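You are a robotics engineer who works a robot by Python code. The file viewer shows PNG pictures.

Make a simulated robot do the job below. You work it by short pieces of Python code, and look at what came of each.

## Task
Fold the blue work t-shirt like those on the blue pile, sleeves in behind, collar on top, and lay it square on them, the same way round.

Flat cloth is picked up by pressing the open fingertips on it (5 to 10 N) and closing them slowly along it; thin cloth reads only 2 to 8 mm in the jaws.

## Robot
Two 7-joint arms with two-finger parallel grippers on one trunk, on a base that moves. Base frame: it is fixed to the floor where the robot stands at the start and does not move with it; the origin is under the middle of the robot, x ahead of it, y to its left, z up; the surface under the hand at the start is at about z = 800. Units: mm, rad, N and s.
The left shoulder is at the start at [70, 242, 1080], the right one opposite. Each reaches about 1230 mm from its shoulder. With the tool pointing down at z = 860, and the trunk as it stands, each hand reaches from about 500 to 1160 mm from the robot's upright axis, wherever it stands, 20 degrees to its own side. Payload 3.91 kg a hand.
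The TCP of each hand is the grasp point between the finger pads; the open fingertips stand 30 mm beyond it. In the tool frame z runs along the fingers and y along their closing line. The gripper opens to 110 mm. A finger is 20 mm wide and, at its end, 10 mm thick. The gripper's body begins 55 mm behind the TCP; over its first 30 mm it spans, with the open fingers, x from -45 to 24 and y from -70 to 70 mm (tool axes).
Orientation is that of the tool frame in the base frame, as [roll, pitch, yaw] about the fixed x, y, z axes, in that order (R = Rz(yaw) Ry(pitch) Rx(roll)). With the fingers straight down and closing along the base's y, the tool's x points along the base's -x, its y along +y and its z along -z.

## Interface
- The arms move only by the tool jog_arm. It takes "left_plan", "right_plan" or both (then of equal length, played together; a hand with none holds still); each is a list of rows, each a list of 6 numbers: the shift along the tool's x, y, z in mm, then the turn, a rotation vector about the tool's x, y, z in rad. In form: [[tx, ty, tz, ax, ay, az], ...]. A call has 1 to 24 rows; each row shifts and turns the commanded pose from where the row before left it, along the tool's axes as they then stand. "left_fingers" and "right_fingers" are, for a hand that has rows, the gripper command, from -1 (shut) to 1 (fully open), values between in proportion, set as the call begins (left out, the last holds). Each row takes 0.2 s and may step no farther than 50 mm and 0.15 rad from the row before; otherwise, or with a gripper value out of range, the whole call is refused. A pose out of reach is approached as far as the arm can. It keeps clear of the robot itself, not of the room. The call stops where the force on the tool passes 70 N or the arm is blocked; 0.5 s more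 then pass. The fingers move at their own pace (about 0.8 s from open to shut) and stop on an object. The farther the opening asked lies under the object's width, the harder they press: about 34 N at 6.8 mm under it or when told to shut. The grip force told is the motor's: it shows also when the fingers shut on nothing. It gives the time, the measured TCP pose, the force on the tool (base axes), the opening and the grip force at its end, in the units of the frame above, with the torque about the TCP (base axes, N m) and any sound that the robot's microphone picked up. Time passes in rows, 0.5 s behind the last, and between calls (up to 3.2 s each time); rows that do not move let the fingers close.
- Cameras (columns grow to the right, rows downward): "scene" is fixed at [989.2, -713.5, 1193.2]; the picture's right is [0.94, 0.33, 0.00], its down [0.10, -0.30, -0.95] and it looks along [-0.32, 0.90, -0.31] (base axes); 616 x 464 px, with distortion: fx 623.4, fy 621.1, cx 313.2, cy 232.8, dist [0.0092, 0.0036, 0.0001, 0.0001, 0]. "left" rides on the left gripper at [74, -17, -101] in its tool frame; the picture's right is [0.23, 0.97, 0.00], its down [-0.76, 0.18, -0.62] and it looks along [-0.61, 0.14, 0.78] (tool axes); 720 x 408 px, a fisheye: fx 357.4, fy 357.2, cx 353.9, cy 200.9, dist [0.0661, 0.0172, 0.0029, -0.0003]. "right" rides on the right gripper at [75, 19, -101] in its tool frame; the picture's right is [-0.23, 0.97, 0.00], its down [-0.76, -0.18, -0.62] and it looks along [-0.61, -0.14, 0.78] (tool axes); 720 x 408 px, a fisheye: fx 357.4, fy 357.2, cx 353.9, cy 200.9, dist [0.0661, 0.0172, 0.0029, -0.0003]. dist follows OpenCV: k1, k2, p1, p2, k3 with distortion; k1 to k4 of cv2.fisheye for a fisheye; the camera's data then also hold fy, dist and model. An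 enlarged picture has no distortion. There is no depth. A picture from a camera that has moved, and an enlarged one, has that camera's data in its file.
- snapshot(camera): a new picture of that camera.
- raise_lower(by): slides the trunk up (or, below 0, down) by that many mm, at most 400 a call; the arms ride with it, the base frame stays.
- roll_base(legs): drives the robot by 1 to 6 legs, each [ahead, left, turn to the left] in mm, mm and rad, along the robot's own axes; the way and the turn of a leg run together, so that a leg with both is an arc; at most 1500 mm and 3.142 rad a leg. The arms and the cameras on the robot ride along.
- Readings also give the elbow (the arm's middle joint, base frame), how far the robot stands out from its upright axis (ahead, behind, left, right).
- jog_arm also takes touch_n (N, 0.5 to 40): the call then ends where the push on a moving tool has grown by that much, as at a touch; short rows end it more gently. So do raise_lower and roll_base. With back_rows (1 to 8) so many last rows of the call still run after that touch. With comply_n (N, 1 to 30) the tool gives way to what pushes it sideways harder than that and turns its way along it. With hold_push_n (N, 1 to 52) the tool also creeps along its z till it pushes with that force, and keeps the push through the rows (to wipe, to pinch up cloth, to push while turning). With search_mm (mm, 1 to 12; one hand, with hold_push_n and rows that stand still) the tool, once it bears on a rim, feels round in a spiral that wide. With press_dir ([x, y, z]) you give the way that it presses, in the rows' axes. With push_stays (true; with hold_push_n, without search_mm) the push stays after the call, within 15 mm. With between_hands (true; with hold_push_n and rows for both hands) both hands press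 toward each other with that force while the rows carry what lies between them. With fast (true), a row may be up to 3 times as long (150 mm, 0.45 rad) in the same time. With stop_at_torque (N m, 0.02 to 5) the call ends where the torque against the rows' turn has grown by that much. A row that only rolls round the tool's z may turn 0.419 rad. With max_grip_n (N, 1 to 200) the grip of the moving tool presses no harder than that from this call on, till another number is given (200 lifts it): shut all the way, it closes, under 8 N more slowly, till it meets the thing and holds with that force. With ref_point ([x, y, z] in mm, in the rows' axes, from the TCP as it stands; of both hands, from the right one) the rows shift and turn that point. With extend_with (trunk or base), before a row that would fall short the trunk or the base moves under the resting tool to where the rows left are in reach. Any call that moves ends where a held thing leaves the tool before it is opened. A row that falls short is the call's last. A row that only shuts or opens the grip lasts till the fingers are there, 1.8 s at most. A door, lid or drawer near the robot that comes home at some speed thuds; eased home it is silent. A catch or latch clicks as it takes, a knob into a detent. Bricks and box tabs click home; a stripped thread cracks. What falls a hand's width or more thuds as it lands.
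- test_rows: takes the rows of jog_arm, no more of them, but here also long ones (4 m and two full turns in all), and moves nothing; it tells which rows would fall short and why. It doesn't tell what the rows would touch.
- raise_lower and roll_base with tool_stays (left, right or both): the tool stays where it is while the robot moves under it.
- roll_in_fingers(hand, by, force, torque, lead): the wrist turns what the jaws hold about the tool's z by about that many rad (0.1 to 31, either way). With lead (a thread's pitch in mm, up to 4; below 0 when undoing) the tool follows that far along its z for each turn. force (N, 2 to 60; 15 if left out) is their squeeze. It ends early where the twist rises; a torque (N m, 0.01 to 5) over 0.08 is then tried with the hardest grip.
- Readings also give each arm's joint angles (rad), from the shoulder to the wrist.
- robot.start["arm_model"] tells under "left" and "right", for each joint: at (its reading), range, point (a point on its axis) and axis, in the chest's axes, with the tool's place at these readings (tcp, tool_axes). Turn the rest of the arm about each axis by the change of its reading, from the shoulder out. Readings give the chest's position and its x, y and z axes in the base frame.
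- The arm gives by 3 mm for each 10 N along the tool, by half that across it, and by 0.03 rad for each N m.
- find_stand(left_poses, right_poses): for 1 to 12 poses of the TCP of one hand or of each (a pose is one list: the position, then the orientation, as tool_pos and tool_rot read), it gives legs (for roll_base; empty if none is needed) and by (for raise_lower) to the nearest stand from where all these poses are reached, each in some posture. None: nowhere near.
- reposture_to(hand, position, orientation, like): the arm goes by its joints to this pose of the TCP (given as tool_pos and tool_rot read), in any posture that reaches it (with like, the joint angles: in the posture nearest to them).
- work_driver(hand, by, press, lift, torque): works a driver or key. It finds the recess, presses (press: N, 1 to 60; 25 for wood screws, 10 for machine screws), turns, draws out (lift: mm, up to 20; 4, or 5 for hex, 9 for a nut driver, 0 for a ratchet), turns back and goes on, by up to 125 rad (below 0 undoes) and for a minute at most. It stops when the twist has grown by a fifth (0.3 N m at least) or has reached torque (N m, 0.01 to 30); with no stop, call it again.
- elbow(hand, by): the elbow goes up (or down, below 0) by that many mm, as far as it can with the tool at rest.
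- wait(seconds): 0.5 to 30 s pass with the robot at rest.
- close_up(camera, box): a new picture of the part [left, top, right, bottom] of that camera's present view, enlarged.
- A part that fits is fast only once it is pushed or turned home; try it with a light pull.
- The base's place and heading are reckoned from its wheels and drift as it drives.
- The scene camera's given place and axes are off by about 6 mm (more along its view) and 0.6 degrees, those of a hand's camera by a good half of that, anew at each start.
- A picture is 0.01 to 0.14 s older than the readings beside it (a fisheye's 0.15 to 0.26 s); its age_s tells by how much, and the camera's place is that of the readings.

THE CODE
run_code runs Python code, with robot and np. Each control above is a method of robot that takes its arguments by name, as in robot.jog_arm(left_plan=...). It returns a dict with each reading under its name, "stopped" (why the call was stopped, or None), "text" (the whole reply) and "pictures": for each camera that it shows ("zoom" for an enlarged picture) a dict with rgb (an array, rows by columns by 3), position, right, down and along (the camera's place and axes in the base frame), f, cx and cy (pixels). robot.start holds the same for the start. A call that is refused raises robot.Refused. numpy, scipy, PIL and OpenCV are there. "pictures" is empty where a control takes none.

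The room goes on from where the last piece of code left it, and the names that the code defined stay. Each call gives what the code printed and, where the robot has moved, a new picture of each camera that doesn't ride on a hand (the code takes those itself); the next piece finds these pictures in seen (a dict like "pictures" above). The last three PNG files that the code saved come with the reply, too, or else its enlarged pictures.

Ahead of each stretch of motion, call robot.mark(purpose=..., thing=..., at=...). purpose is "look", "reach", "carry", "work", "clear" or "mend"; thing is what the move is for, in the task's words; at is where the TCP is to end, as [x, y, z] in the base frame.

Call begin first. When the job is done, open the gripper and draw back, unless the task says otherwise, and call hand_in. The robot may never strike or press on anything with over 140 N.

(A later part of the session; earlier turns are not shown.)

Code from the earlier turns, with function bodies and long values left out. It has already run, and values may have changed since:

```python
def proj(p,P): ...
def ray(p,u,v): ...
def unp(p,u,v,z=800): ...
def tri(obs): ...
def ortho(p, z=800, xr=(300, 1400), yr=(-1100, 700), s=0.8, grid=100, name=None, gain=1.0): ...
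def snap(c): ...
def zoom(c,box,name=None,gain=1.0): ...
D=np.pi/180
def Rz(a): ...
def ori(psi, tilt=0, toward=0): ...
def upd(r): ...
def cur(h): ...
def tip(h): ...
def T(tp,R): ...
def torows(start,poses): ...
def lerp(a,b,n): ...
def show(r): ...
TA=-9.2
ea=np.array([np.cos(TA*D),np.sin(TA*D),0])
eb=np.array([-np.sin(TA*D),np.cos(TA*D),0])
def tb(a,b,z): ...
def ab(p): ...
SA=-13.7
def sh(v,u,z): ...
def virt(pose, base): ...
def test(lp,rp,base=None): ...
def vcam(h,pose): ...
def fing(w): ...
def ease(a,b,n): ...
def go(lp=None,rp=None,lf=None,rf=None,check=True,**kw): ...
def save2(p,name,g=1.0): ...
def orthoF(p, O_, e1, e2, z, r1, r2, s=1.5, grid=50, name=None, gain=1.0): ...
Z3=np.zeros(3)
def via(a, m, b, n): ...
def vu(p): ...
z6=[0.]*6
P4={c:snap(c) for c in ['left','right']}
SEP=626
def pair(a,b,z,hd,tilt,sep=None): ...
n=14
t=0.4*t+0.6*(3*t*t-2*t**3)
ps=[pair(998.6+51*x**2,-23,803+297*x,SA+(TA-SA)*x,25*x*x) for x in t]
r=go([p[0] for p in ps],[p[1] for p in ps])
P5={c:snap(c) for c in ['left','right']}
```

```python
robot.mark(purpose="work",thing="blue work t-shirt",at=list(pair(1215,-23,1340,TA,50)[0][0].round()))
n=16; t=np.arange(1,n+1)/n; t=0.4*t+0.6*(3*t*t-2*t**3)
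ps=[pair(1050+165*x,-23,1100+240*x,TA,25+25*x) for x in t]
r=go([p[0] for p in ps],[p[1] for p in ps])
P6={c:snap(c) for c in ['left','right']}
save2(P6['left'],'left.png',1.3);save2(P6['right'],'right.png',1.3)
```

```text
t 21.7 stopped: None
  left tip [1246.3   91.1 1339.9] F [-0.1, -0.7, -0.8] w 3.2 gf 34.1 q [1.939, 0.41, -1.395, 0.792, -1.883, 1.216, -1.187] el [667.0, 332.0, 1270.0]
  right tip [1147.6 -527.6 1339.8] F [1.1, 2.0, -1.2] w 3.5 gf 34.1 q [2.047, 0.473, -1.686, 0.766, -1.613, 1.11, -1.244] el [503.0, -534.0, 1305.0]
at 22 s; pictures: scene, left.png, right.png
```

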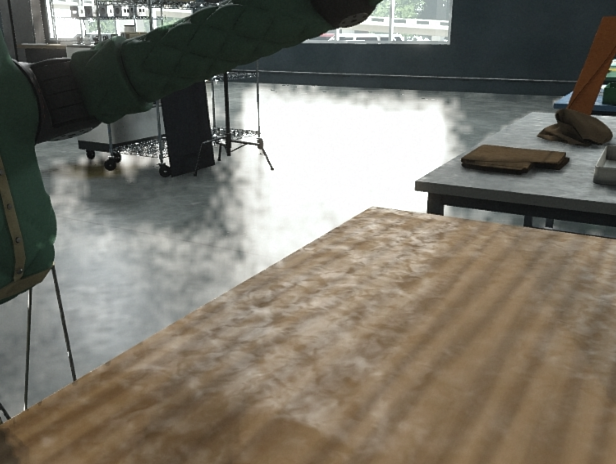

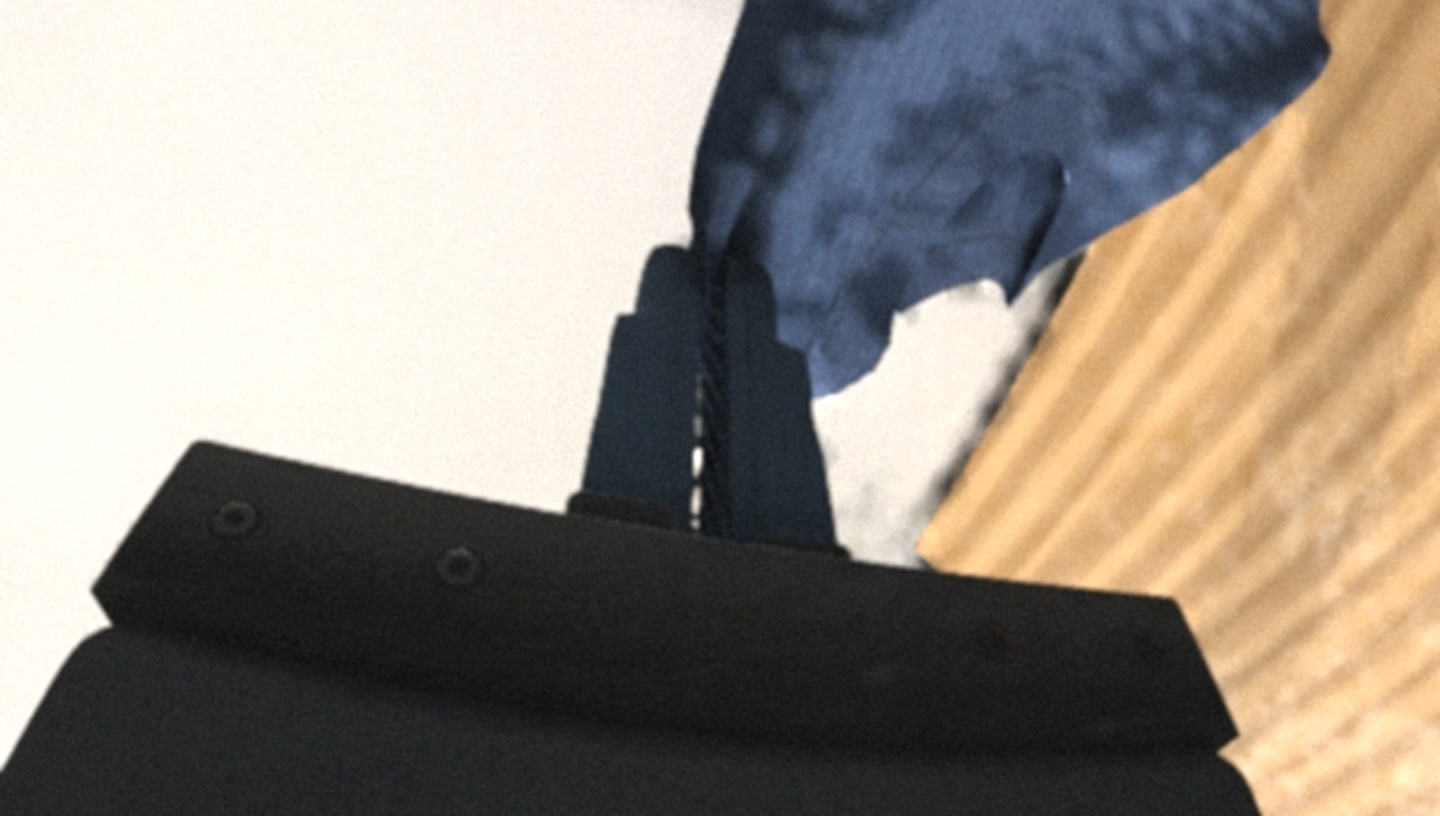

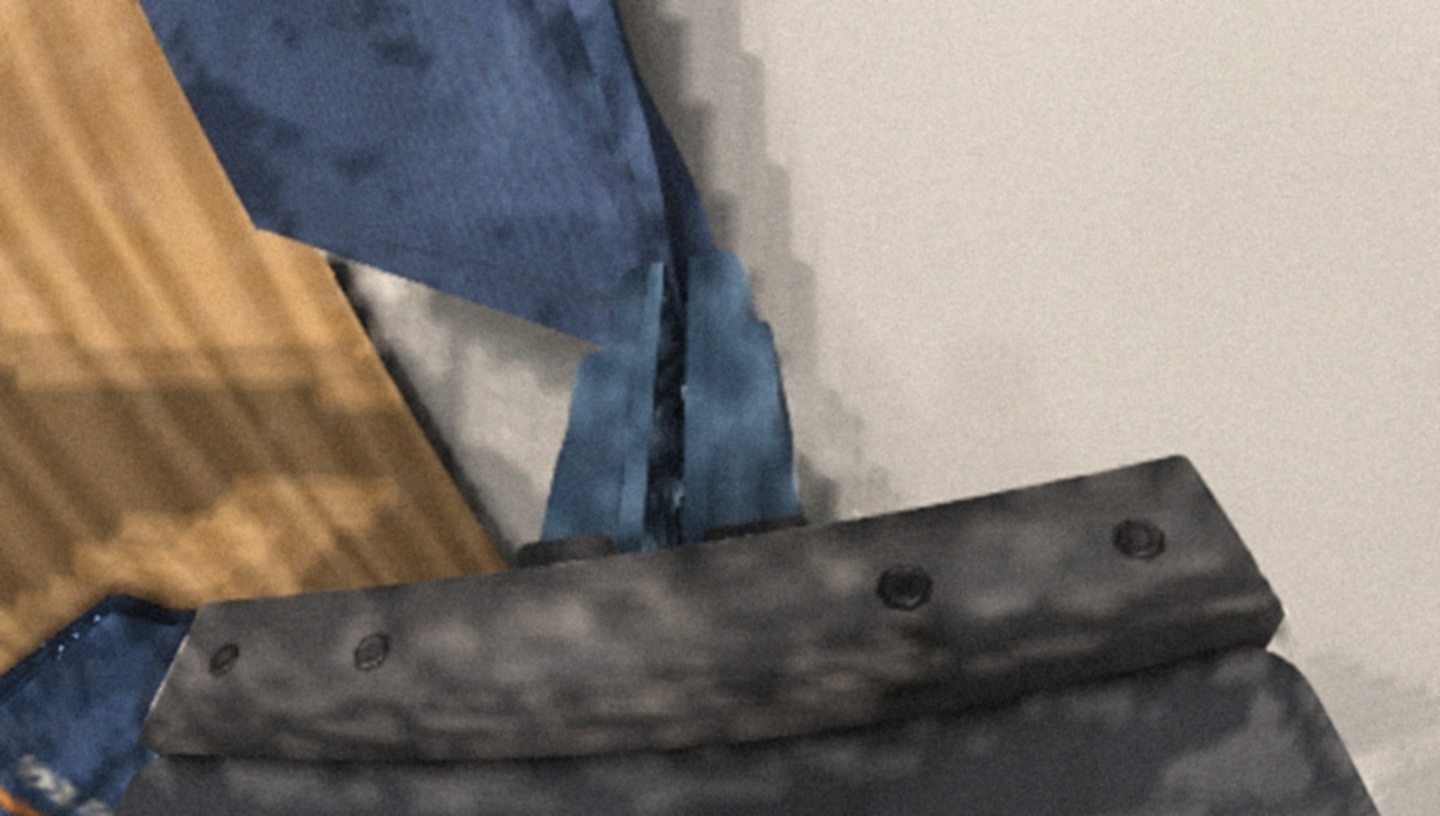

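```python
zl=zoom('left',[480,0,720,180],'z1.png',1.4)
for nm,(u,v) in dict(bulge=(1330,52),top=(1320,3),sh=(1195,185),neck2=(1010,305),neck1=(895,312)).items():
    print(nm,[(z,ab(unp(P6['left'],u/2,v/2,z)).round().tolist()) for z in (805,850,900,1000,1100,1200)])
print([(z,ab(unp(P6['right'],256/2,230/2,z)).round().tolist()) for z in (900,950,1000)])
print('far edge',ab(unp(P6['left'],1090/2,245/2,800)),ab(unp(P6['right'],500/2,565/2,800)))
print([ (z,proj(P6['left'],tb(1215,b,z)).round()*2) for z,b in ((835,175),(880,100),(930,50),(990,285))])
```

```text
bulge [(805, [1186.0, 158.0]), (850, [1182.0, 162.0]), (900, [1177.0, 167.0]), (1000, [1167.0, 176.0]), (1100, [1157.0, 186.0]), (1200, [1148.0, 195.0])]
top [(805, [1208.0, 129.0]), (850, [1202.0, 136.0]), (900, [1195.0, 143.0]), (1000, [1182.0, 156.0]), (1100, [1169.0, 170.0]), (1200, [1156.0, 184.0])]
sh [(805, [1230.0, 295.0]), (850, [1222.0, 289.0]), (900, [1214.0, 283.0]), (1000, [1198.0, 271.0]), (1100, [1181.0, 258.0]), (1200, [1164.0, 246.0])]
neck2 [(805, [1326.0, 475.0]), (850, [1312.0, 457.0]), (900, [1296.0, 436.0]), (1000, [1264.0, 395.0]), (1100, [1232.0, 354.0]), (1200, [1200.0, 314.0])]
neck1 [(805, [1436.0, 555.0]), (850, [1414.0, 531.0]), (900, [1389.0, 504.0]), (1000, [1340.0, 450.0]), (1100, [1291.0, 397.0]), (1200, [1241.0, 343.0])]
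[(900, [1226.0, -365.0]), (950, [1217.0, -355.0]), (1000, [1209.0, -346.0])]
far edge [1286.09762485  385.83282493] [1278.90063252 -853.47262602]
[(835, array([1280.,   50.])), (880, array([1322.,  -64.])), (930, array([1350., -166.])), (990, array([1160.,  192.]))]
at 25 s; pictures: z1.png
```

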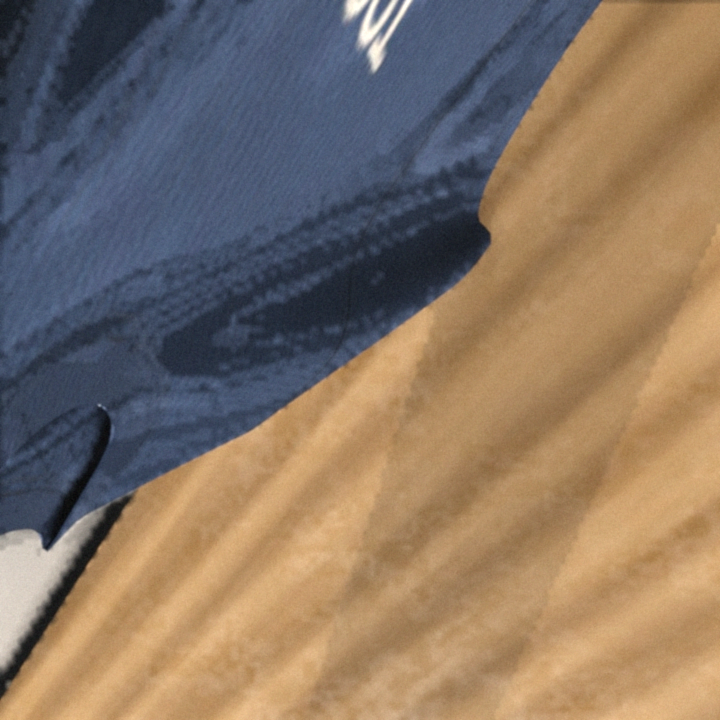

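```python
def resample(pts,n,ease_=0.35):
    pts=np.array(pts,float); d=np.r_[0,np.cumsum(np.linalg.norm(np.diff(pts[:,:3],axis=0),axis=1))]
    t=np.arange(1,n+1)/n; t=(1-ease_)*t+ease_*(3*t*t-2*t**3)
    return np.stack([np.interp(t*d[-1],d,pts[:,k]) for k in range(pts.shape[1])],1)
way=resample([(1215,-23,1340,50),(1208,-23,1315,50),(1125,-23,1255,48),(968,-23,1110,42),(700,-23,838,30),(675,-23,817,28)],24,0.55)
robot.mark(purpose="work",thing="blue work t-shirt",at=list(pair(675,-23,817,TA,28)[0][0].round()))
ps=[pair(w[0],w[1],w[2],TA,w[3]) for w in way]
r=go([p[0] for p in ps],[p[1] for p in ps])
P7={c:snap(c) for c in ['left','right','scene']}
save2(P7['left'],'left.png',1.3);save2(P7['right'],'right.png',1.3)
```

```text
t 30.7 stopped: None
  left tip [713.8 176.2 815.4] F [0.2, -0.1, 0.1] w 3.2 gf 34.4 q [1.504, 1.199, -1.669, 2.416, -2.189, 1.33, -0.267] el [474.0, 674.0, 1062.0]
  right tip [ 614.6 -437.   814.5] F [1.5, 1.5, -0.1] w 3.5 gf 34.6 q [1.869, 1.311, -2.07, 2.403, -2.157, 1.173, -0.333] el [183.0, -788.0, 1114.0]
at 31 s; pictures: scene, left.png, right.png
```

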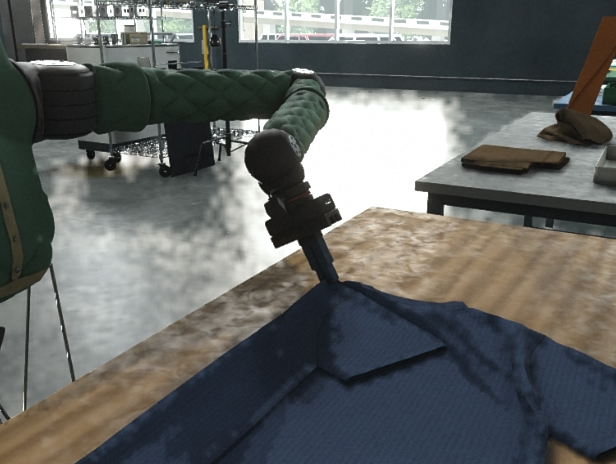

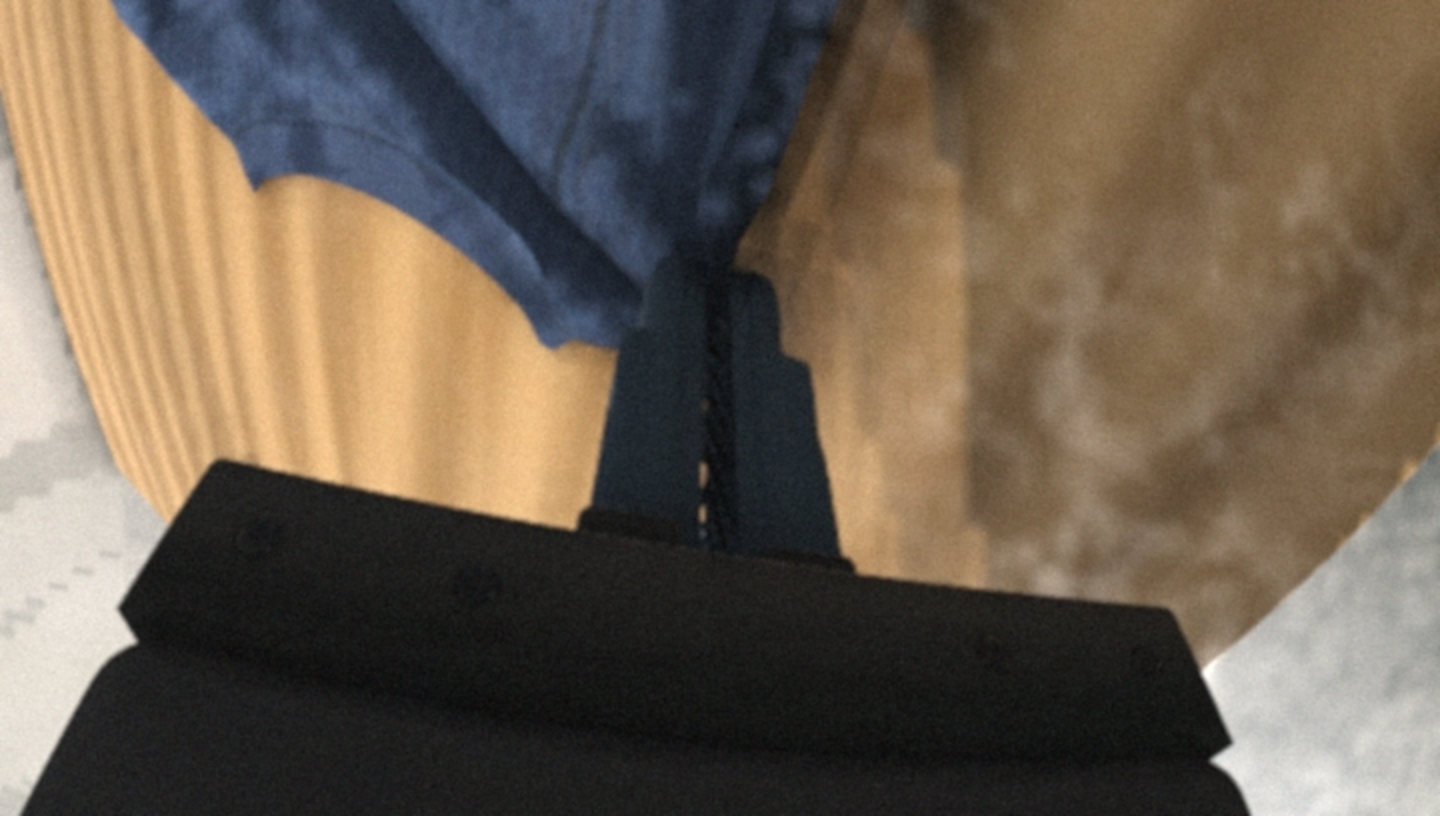

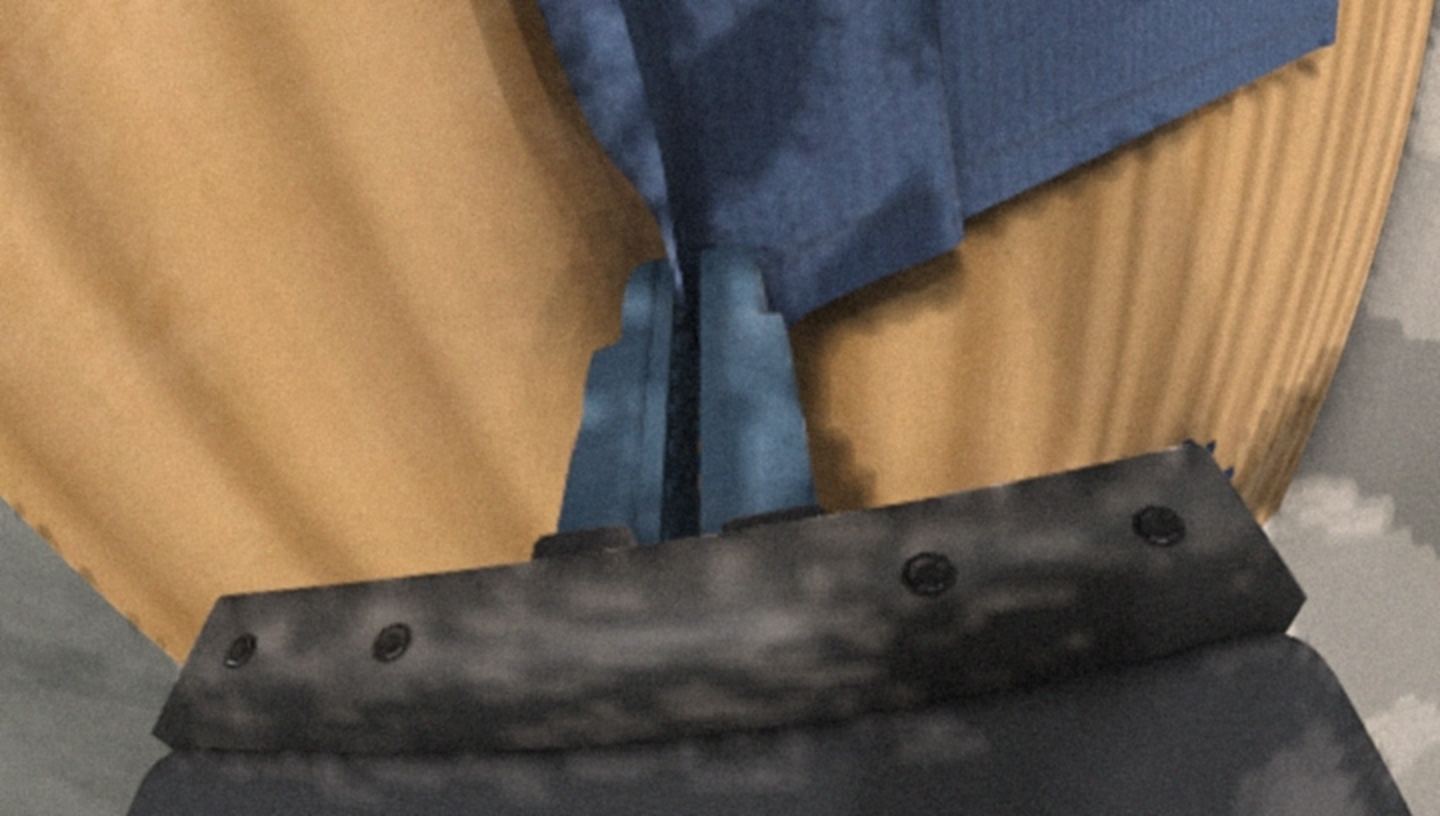

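```python
zs=zoom('scene',[280,240,616,464],'z1.png',1.9)
orthoF(P7['scene'],Z3,ea,eb,800,(550,1250),(-300,450),s=1.2,name='a.png',gain=1.8)
print('hem far corner',ab(unp(P7['right'],1334/2,42/2,803)),'flap corner',ab(unp(P7['right'],962/2,243/2,807)))
print('necks',ab(unp(P7['left'],256/2,190/2,803)),ab(unp(P7['left'],552/2,348/2,810)))
```

```text
hem far corner [1043.89212771 -351.8231208 ] flap corner [ 759.78846777 -356.48135655]
necks [869.74891883 335.54086853] [717.30835972 326.00166791]
at 31 s; pictures: z1.png, a.png
```

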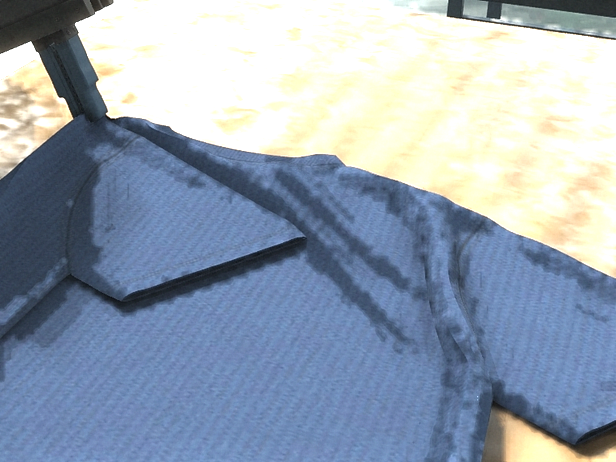

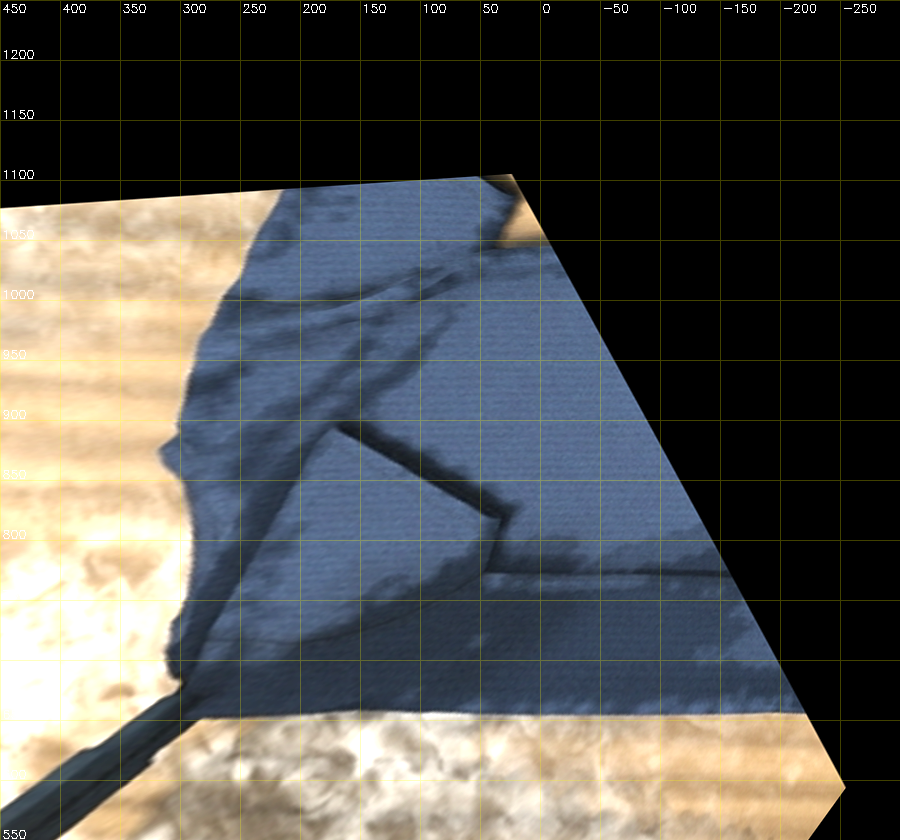

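```python
robot.mark(purpose="clear",thing="blue work t-shirt",at=list(pair(660,-23,870,TA,18)[0][0].round()))
way=[(675,-23,816,28),(675,-23,817,28),(674,-23,818,28),(672,-23,822,27),(666,-23,836,25),(661,-23,855,21),(662,-23,880,17)]
ps=[pair(w[0],w[1],w[2],TA,w[3]) for w in way]
lp=[p[0] for p in ps]; rp=[p[1] for p in ps]
gl=T(tb(1080,95,935),ori(TA+90)); gr=T(tb(960,-250,935),ori(TA-90))
lp+=via(lp[-1],tb(720,250,1020),gl,16); rp+=via(rp[-1],tb(700,-320,1010),gr,16)
r=go(lp[:7],rp[:7],lf=40,rf=40)
robot.mark(purpose="reach",thing="sleeve and hem of the blue work t-shirt",at=list(tb(1140,165,833).round()))
r=go(lp[7:],rp[7:])
P8={c:snap(c) for c in ['left','right','scene']}
orthoF(P8['left'],Z3,ea,eb,804,(550,1350),(0,450),s=1.2,name='a.png',gain=1.4)
orthoF(P8['right'],Z3,ea,eb,804,(550,1350),(-600,-150),s=1.2,name='b.png',gain=1.4)
orthoF(P8['scene'],Z3,ea,eb,800,(550,1250),(-300,450),s=1.2,name='c.png',gain=1.8)
```

```text
t 33.3 stopped: None
  left tip [700.4 180.7 880.5] F [0.1, -0.1, -0.1] w 40.3 gf 0.0 q [1.627, 1.189, -1.599, 2.374, -1.822, 1.456, -0.377] el [479.0, 671.0, 1093.0]
  right tip [ 599.4 -438.1  881. ] F [0.9, 1.5, 0.1] w 40.3 gf 0.1 q [1.977, 1.3, -1.983, 2.361, -1.777, 1.337, -0.483] el [184.0, -786.0, 1137.0]
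t 37.5 stopped: None
  left tip [1081.2  -80.4  932.8] F [-0.3, 0.1, -0.5] w 40.3 gf 0.1 q [1.66, 0.307, -1.564, 0.991, -1.52, 1.637, -0.892] el [709.0, 270.0, 1127.0]
  right tip [ 908.6 -401.5  933.3] F [0.6, 1.8, 0.0] w 40.3 gf 0.0 q [1.888, 0.707, -1.899, 1.491, -1.328, 1.464, -0.833] el [457.0, -639.0, 1203.0]
at 38 s; pictures: scene, a.png, b.png, c.png
```

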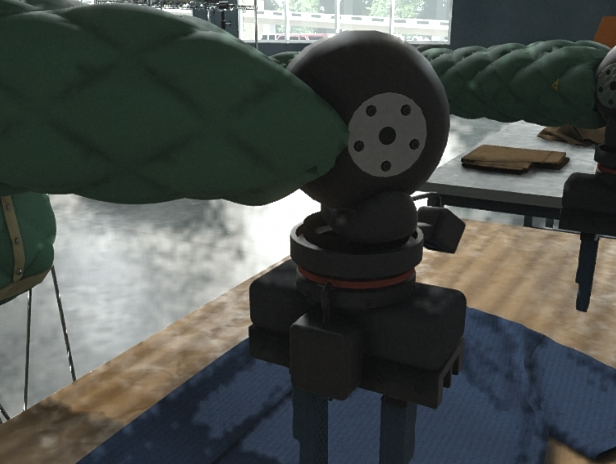

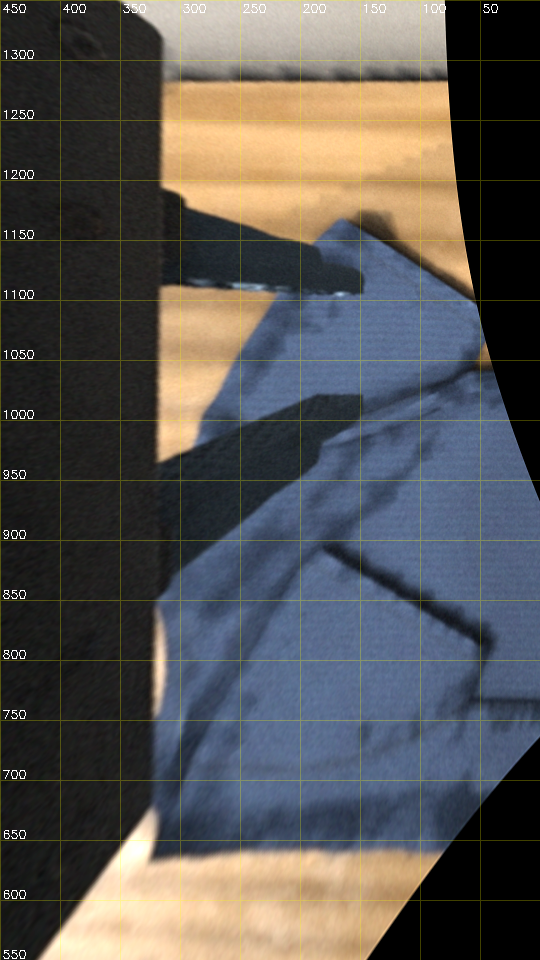

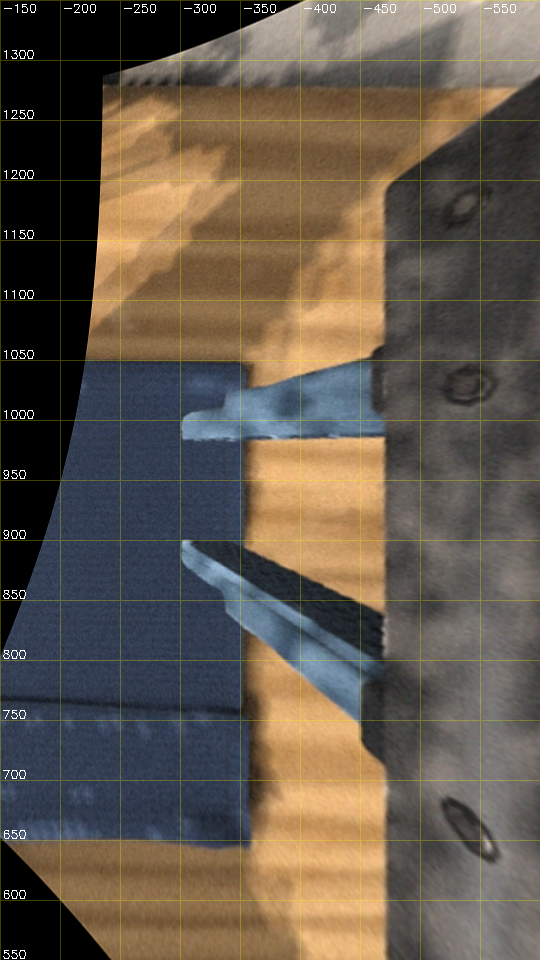

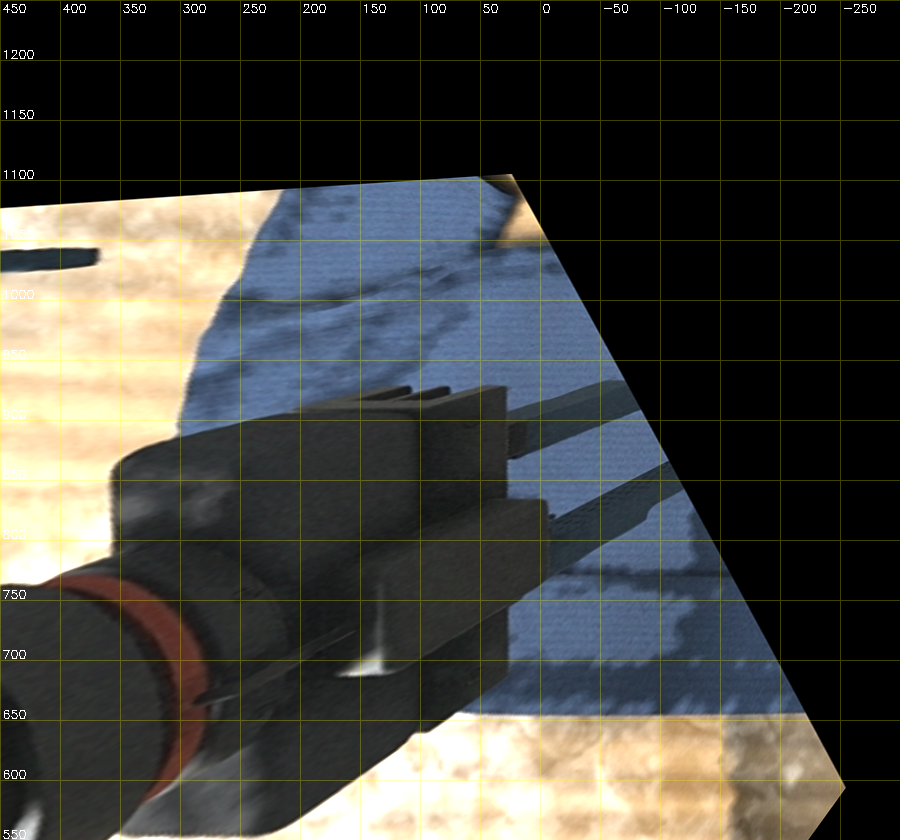

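```python
gl=T(tb(1125,160,811),ori(TA+90)); gr=T(tb(1014,-332,811),ori(TA-90))
r=go(via(cur('left'),gl[0]+[0,0,70],gl,9),via(cur('right'),gr[0]+[0,0,70],gr,9))
r=upd(robot.jog_arm(left_plan=[[0,0,3,0,0,0]]*2+[z6]*4,right_plan=[[0,0,3,0,0,0]]*2+[z6]*4,hold_push_n=7)); show(r)
P9={c:snap(c) for c in ['left','right']}
save2(P9['left'],'left.png',1.3);save2(P9['right'],'right.png',1.3)
```

```text
t 40.5 stopped: None
  left tip [1136.4  -21.5  810.8] F [0.7, 0.5, 0.1] w 40.3 gf 0.0 q [1.545, 0.297, -1.599, 0.817, -1.573, 1.517, -1.056] el [711.0, 265.0, 1066.0]
  right tip [ 947.  -489.2  812.8] F [0.5, 1.1, -0.4] w 40.3 gf 0.1 q [1.74, 0.709, -1.934, 1.307, -1.388, 1.361, -1.009] el [470.0, -642.0, 1141.0]
t 41.9 stopped: None
  left tip [1136.4  -21.6  802.6] F [0.7, -0.8, 8.8] w 40.3 gf 0.1 q [1.534, 0.29, -1.6, 0.805, -1.574, 1.506, -1.063] el [711.0, 261.0, 1060.0]
  right tip [ 947.3 -489.2  802.6] F [-0.3, 2.5, 6.8] w 40.3 gf 0.0 q [1.724, 0.703, -1.932, 1.297, -1.393, 1.349, -1.012] el [473.0, -640.0, 1135.0]
at 42 s; pictures: scene, left.png, right.png
```

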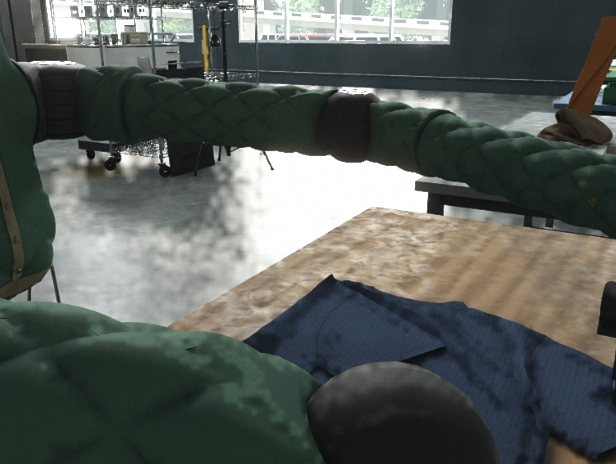

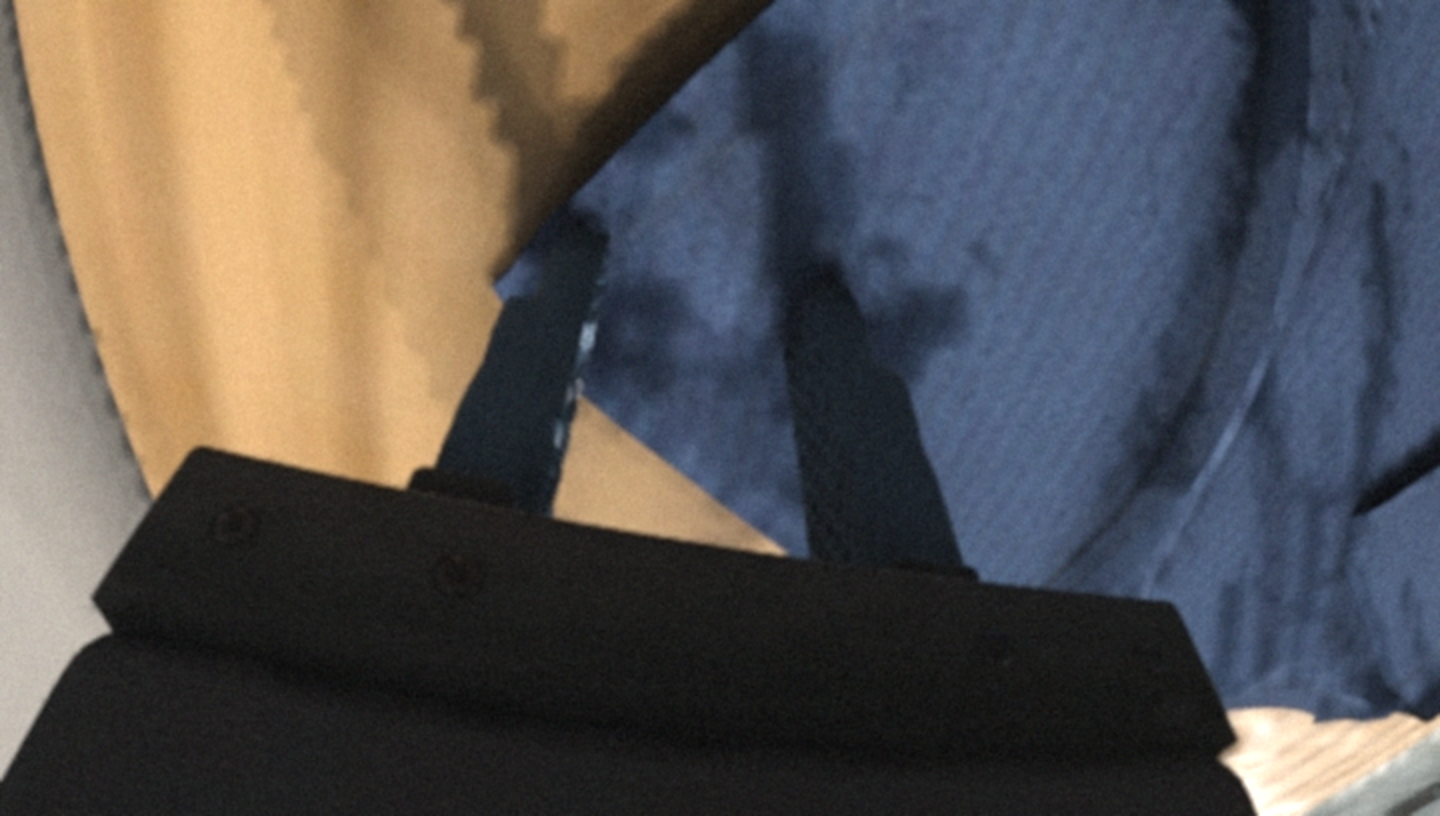

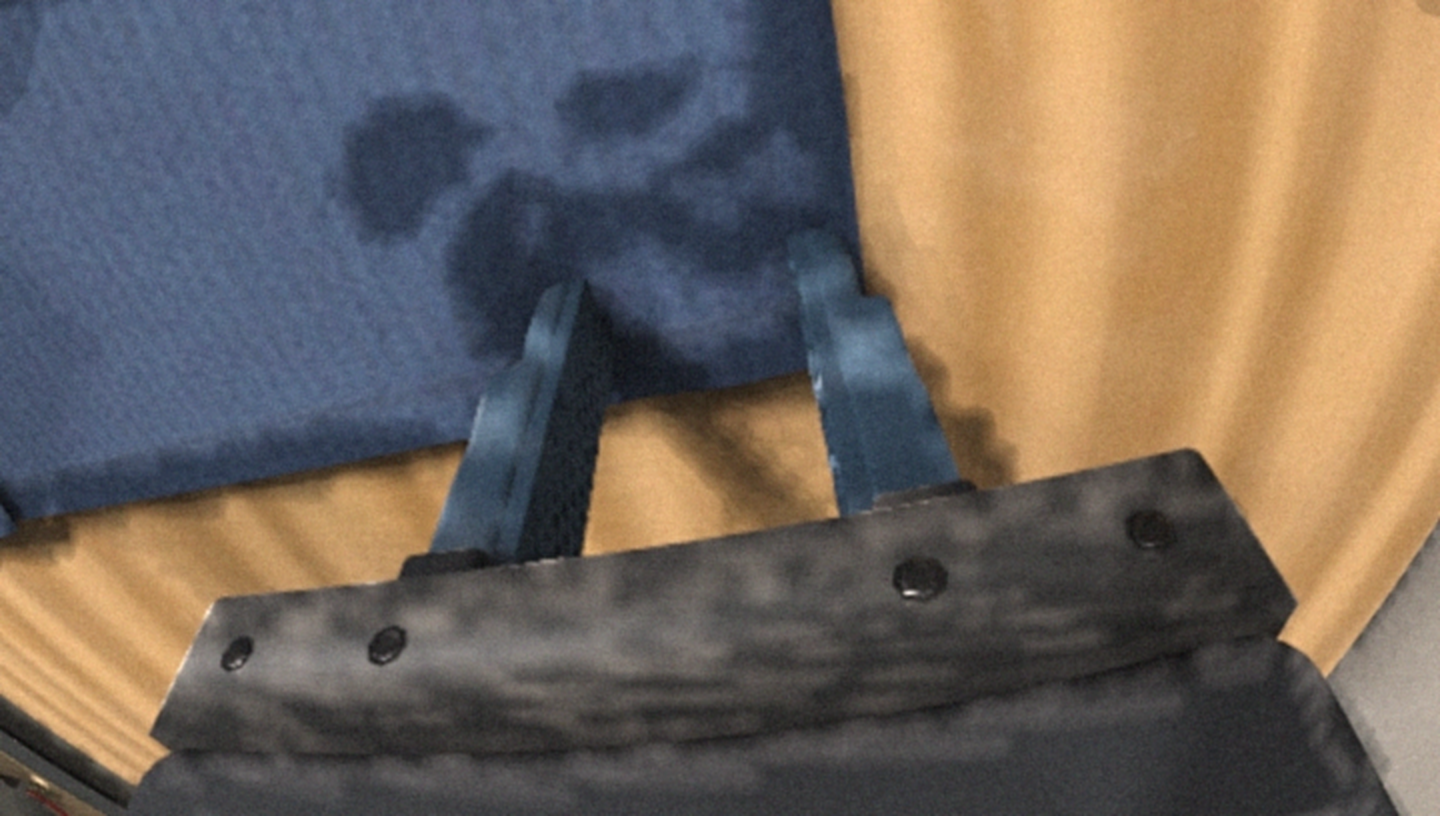

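```python
r=upd(robot.jog_arm(left_plan=[z6]*7,right_plan=[z6]*7,left_fingers=-1,right_fingers=-1,hold_push_n=7,max_grip_n=30)); show(r)
P10={c:snap(c) for c in ['left','right','scene']}
save2(P10['left'],'left.png',1.3);save2(P10['right'],'right.png',1.3)
orthoF(P10['scene'],Z3,ea,eb,800,(550,1250),(-300,450),s=1.2,name='c.png',gain=1.8)
```

```text
t 44.8 stopped: None
  left tip [1136.2  -21.7  802.8] F [0.8, -0.5, 5.7] w 2.6 gf 34.2 q [1.534, 0.293, -1.599, 0.812, -1.576, 1.503, -1.061] el [711.0, 263.0, 1061.0]
  right tip [ 947.5 -489.1  802.5] F [-0.5, 1.4, 7.9] w 2.9 gf 33.8 q [1.724, 0.707, -1.93, 1.3, -1.395, 1.347, -1.011] el [472.0, -641.0, 1134.0]
at 45 s; pictures: scene, left.png, right.png, c.png
```

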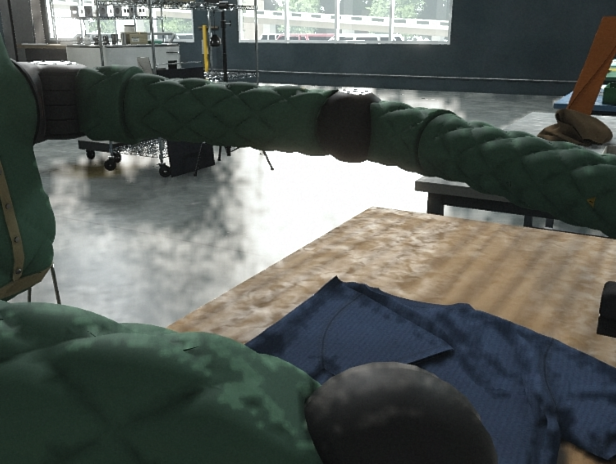

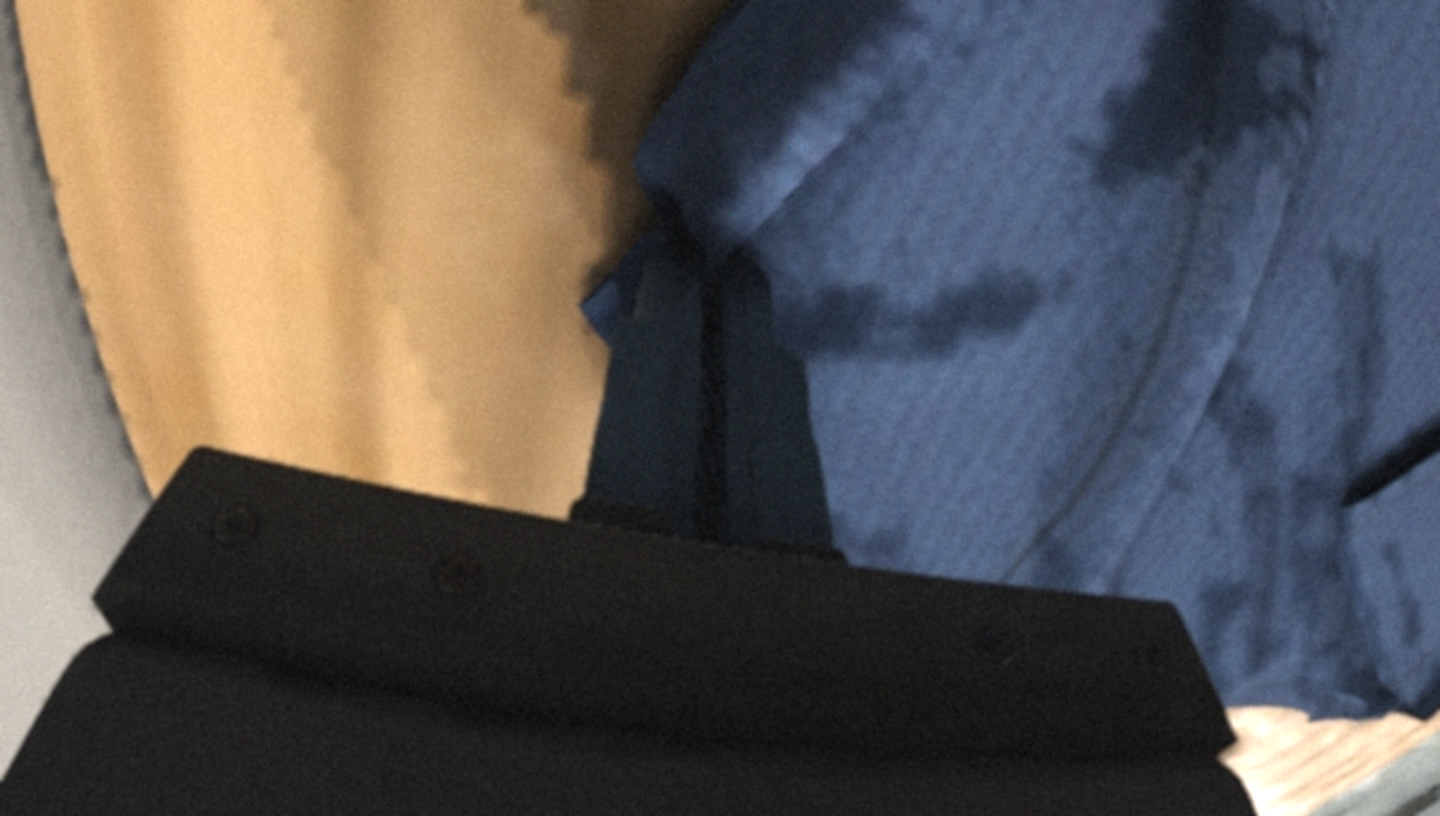

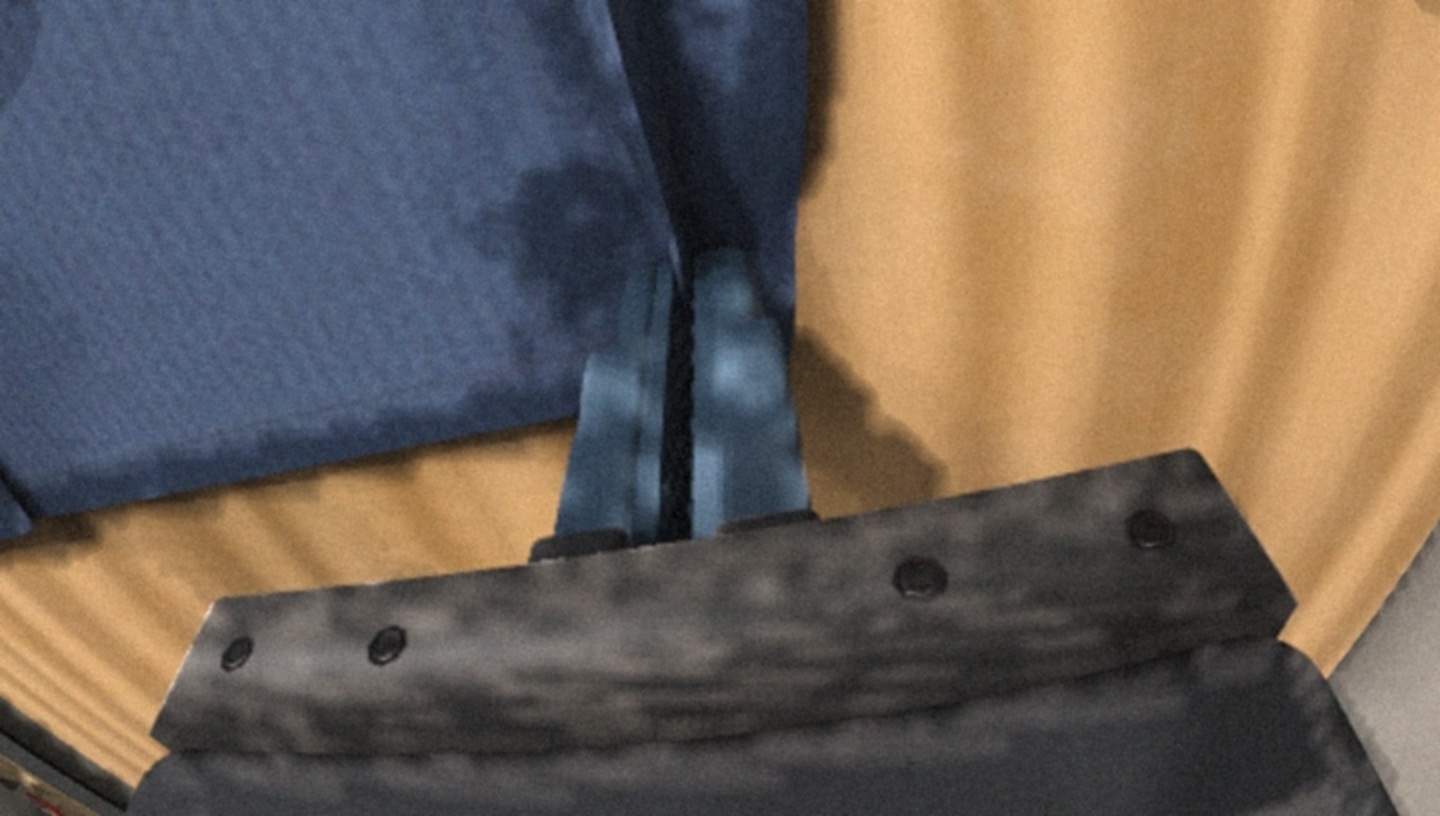

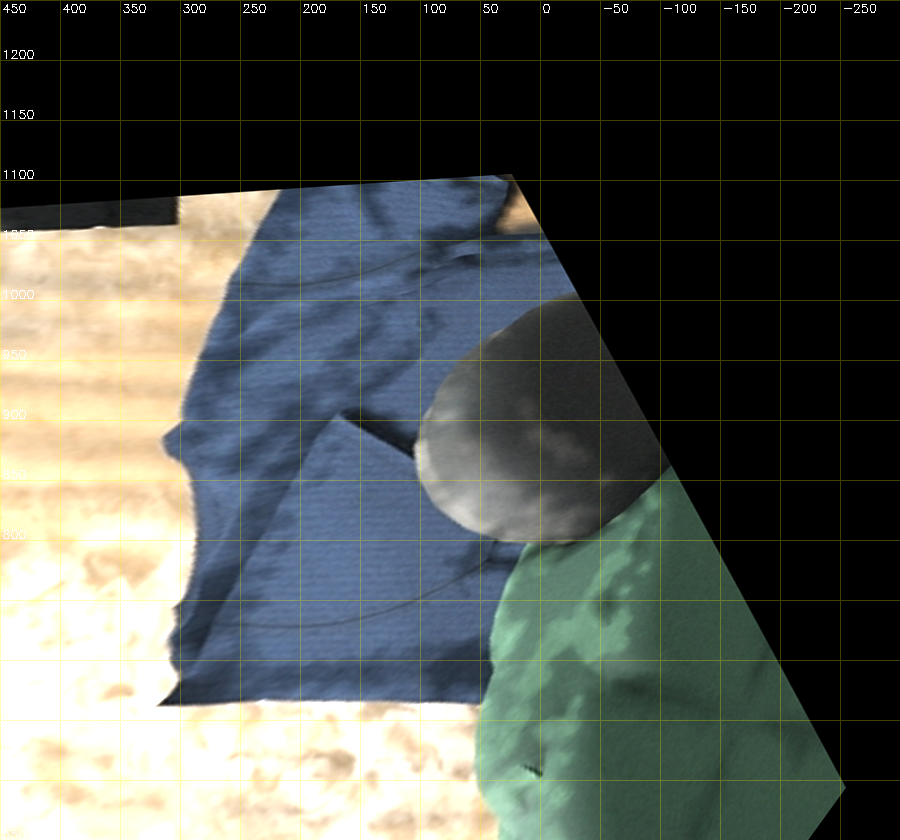

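```python
print('flap corner before/after',ab(unp(P9['right'],15/2,530/2,808)),ab(unp(P10['right'],35/2,525/2,808)))
print(ab(tip('left')),ab(tip('right')))
n=20; t=np.arange(1,n+1)/n; t=0.5*t+0.5*(3*t*t-2*t**3)
def arc(a0,a1,b,z0,z1,H,x):
    th=np.pi*x
    return tb((a0+a1)/2+(a0-a1)/2*np.cos(th),b,z0+(z1-z0)*x+H*np.sin(th))
tl=lambda x: 38*np.clip((x-0.25)/0.7,0,1)
lp=[T(arc(1125,788,160,803,832,150,x),ori(TA+90,tl(x),TA)) for x in t]
rp=[T(arc(1014,914,-331.5,803,824,50,x),ori(TA-90,tl(x),TA)) for x in t]
robot.mark(purpose="work",thing="blue work t-shirt",at=list(lp[-1][0].round()))
r=go(lp,rp)
P11={c:snap(c) for c in ['left','right','scene']}
save2(P11['left'],'left.png',1.3);save2(P11['right'],'right.png',1.3)
orthoF(P11['scene'],Z3,ea,eb,800,(550,1250),(-300,450),s=1.2,name='c.png',gain=1.8)
```

```text
flap corner before/after [ 745.11334662 -355.80203493] [ 763.25136845 -354.03550963]
[1125.02399741  160.20389822] [1013.48127798 -331.28220547]
t 50.0 stopped: None
  left tip [802.9  32.5 831.3] F [0.1, -0.2, 0.2] w 2.3 gf 34.5 q [1.546, 0.866, -1.695, 2.234, -2.335, 1.367, -0.096] el [604.0, 550.0, 1066.0]
  right tip [ 848.4 -473.7  819.4] F [0.9, 1.7, 0.0] w 2.3 gf 34.0 q [1.777, 1.04, -1.986, 1.951, -2.197, 0.96, -0.4] el [323.0, -744.0, 1128.0]
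at 50 s; pictures: scene, left.png, right.png, c.png
```

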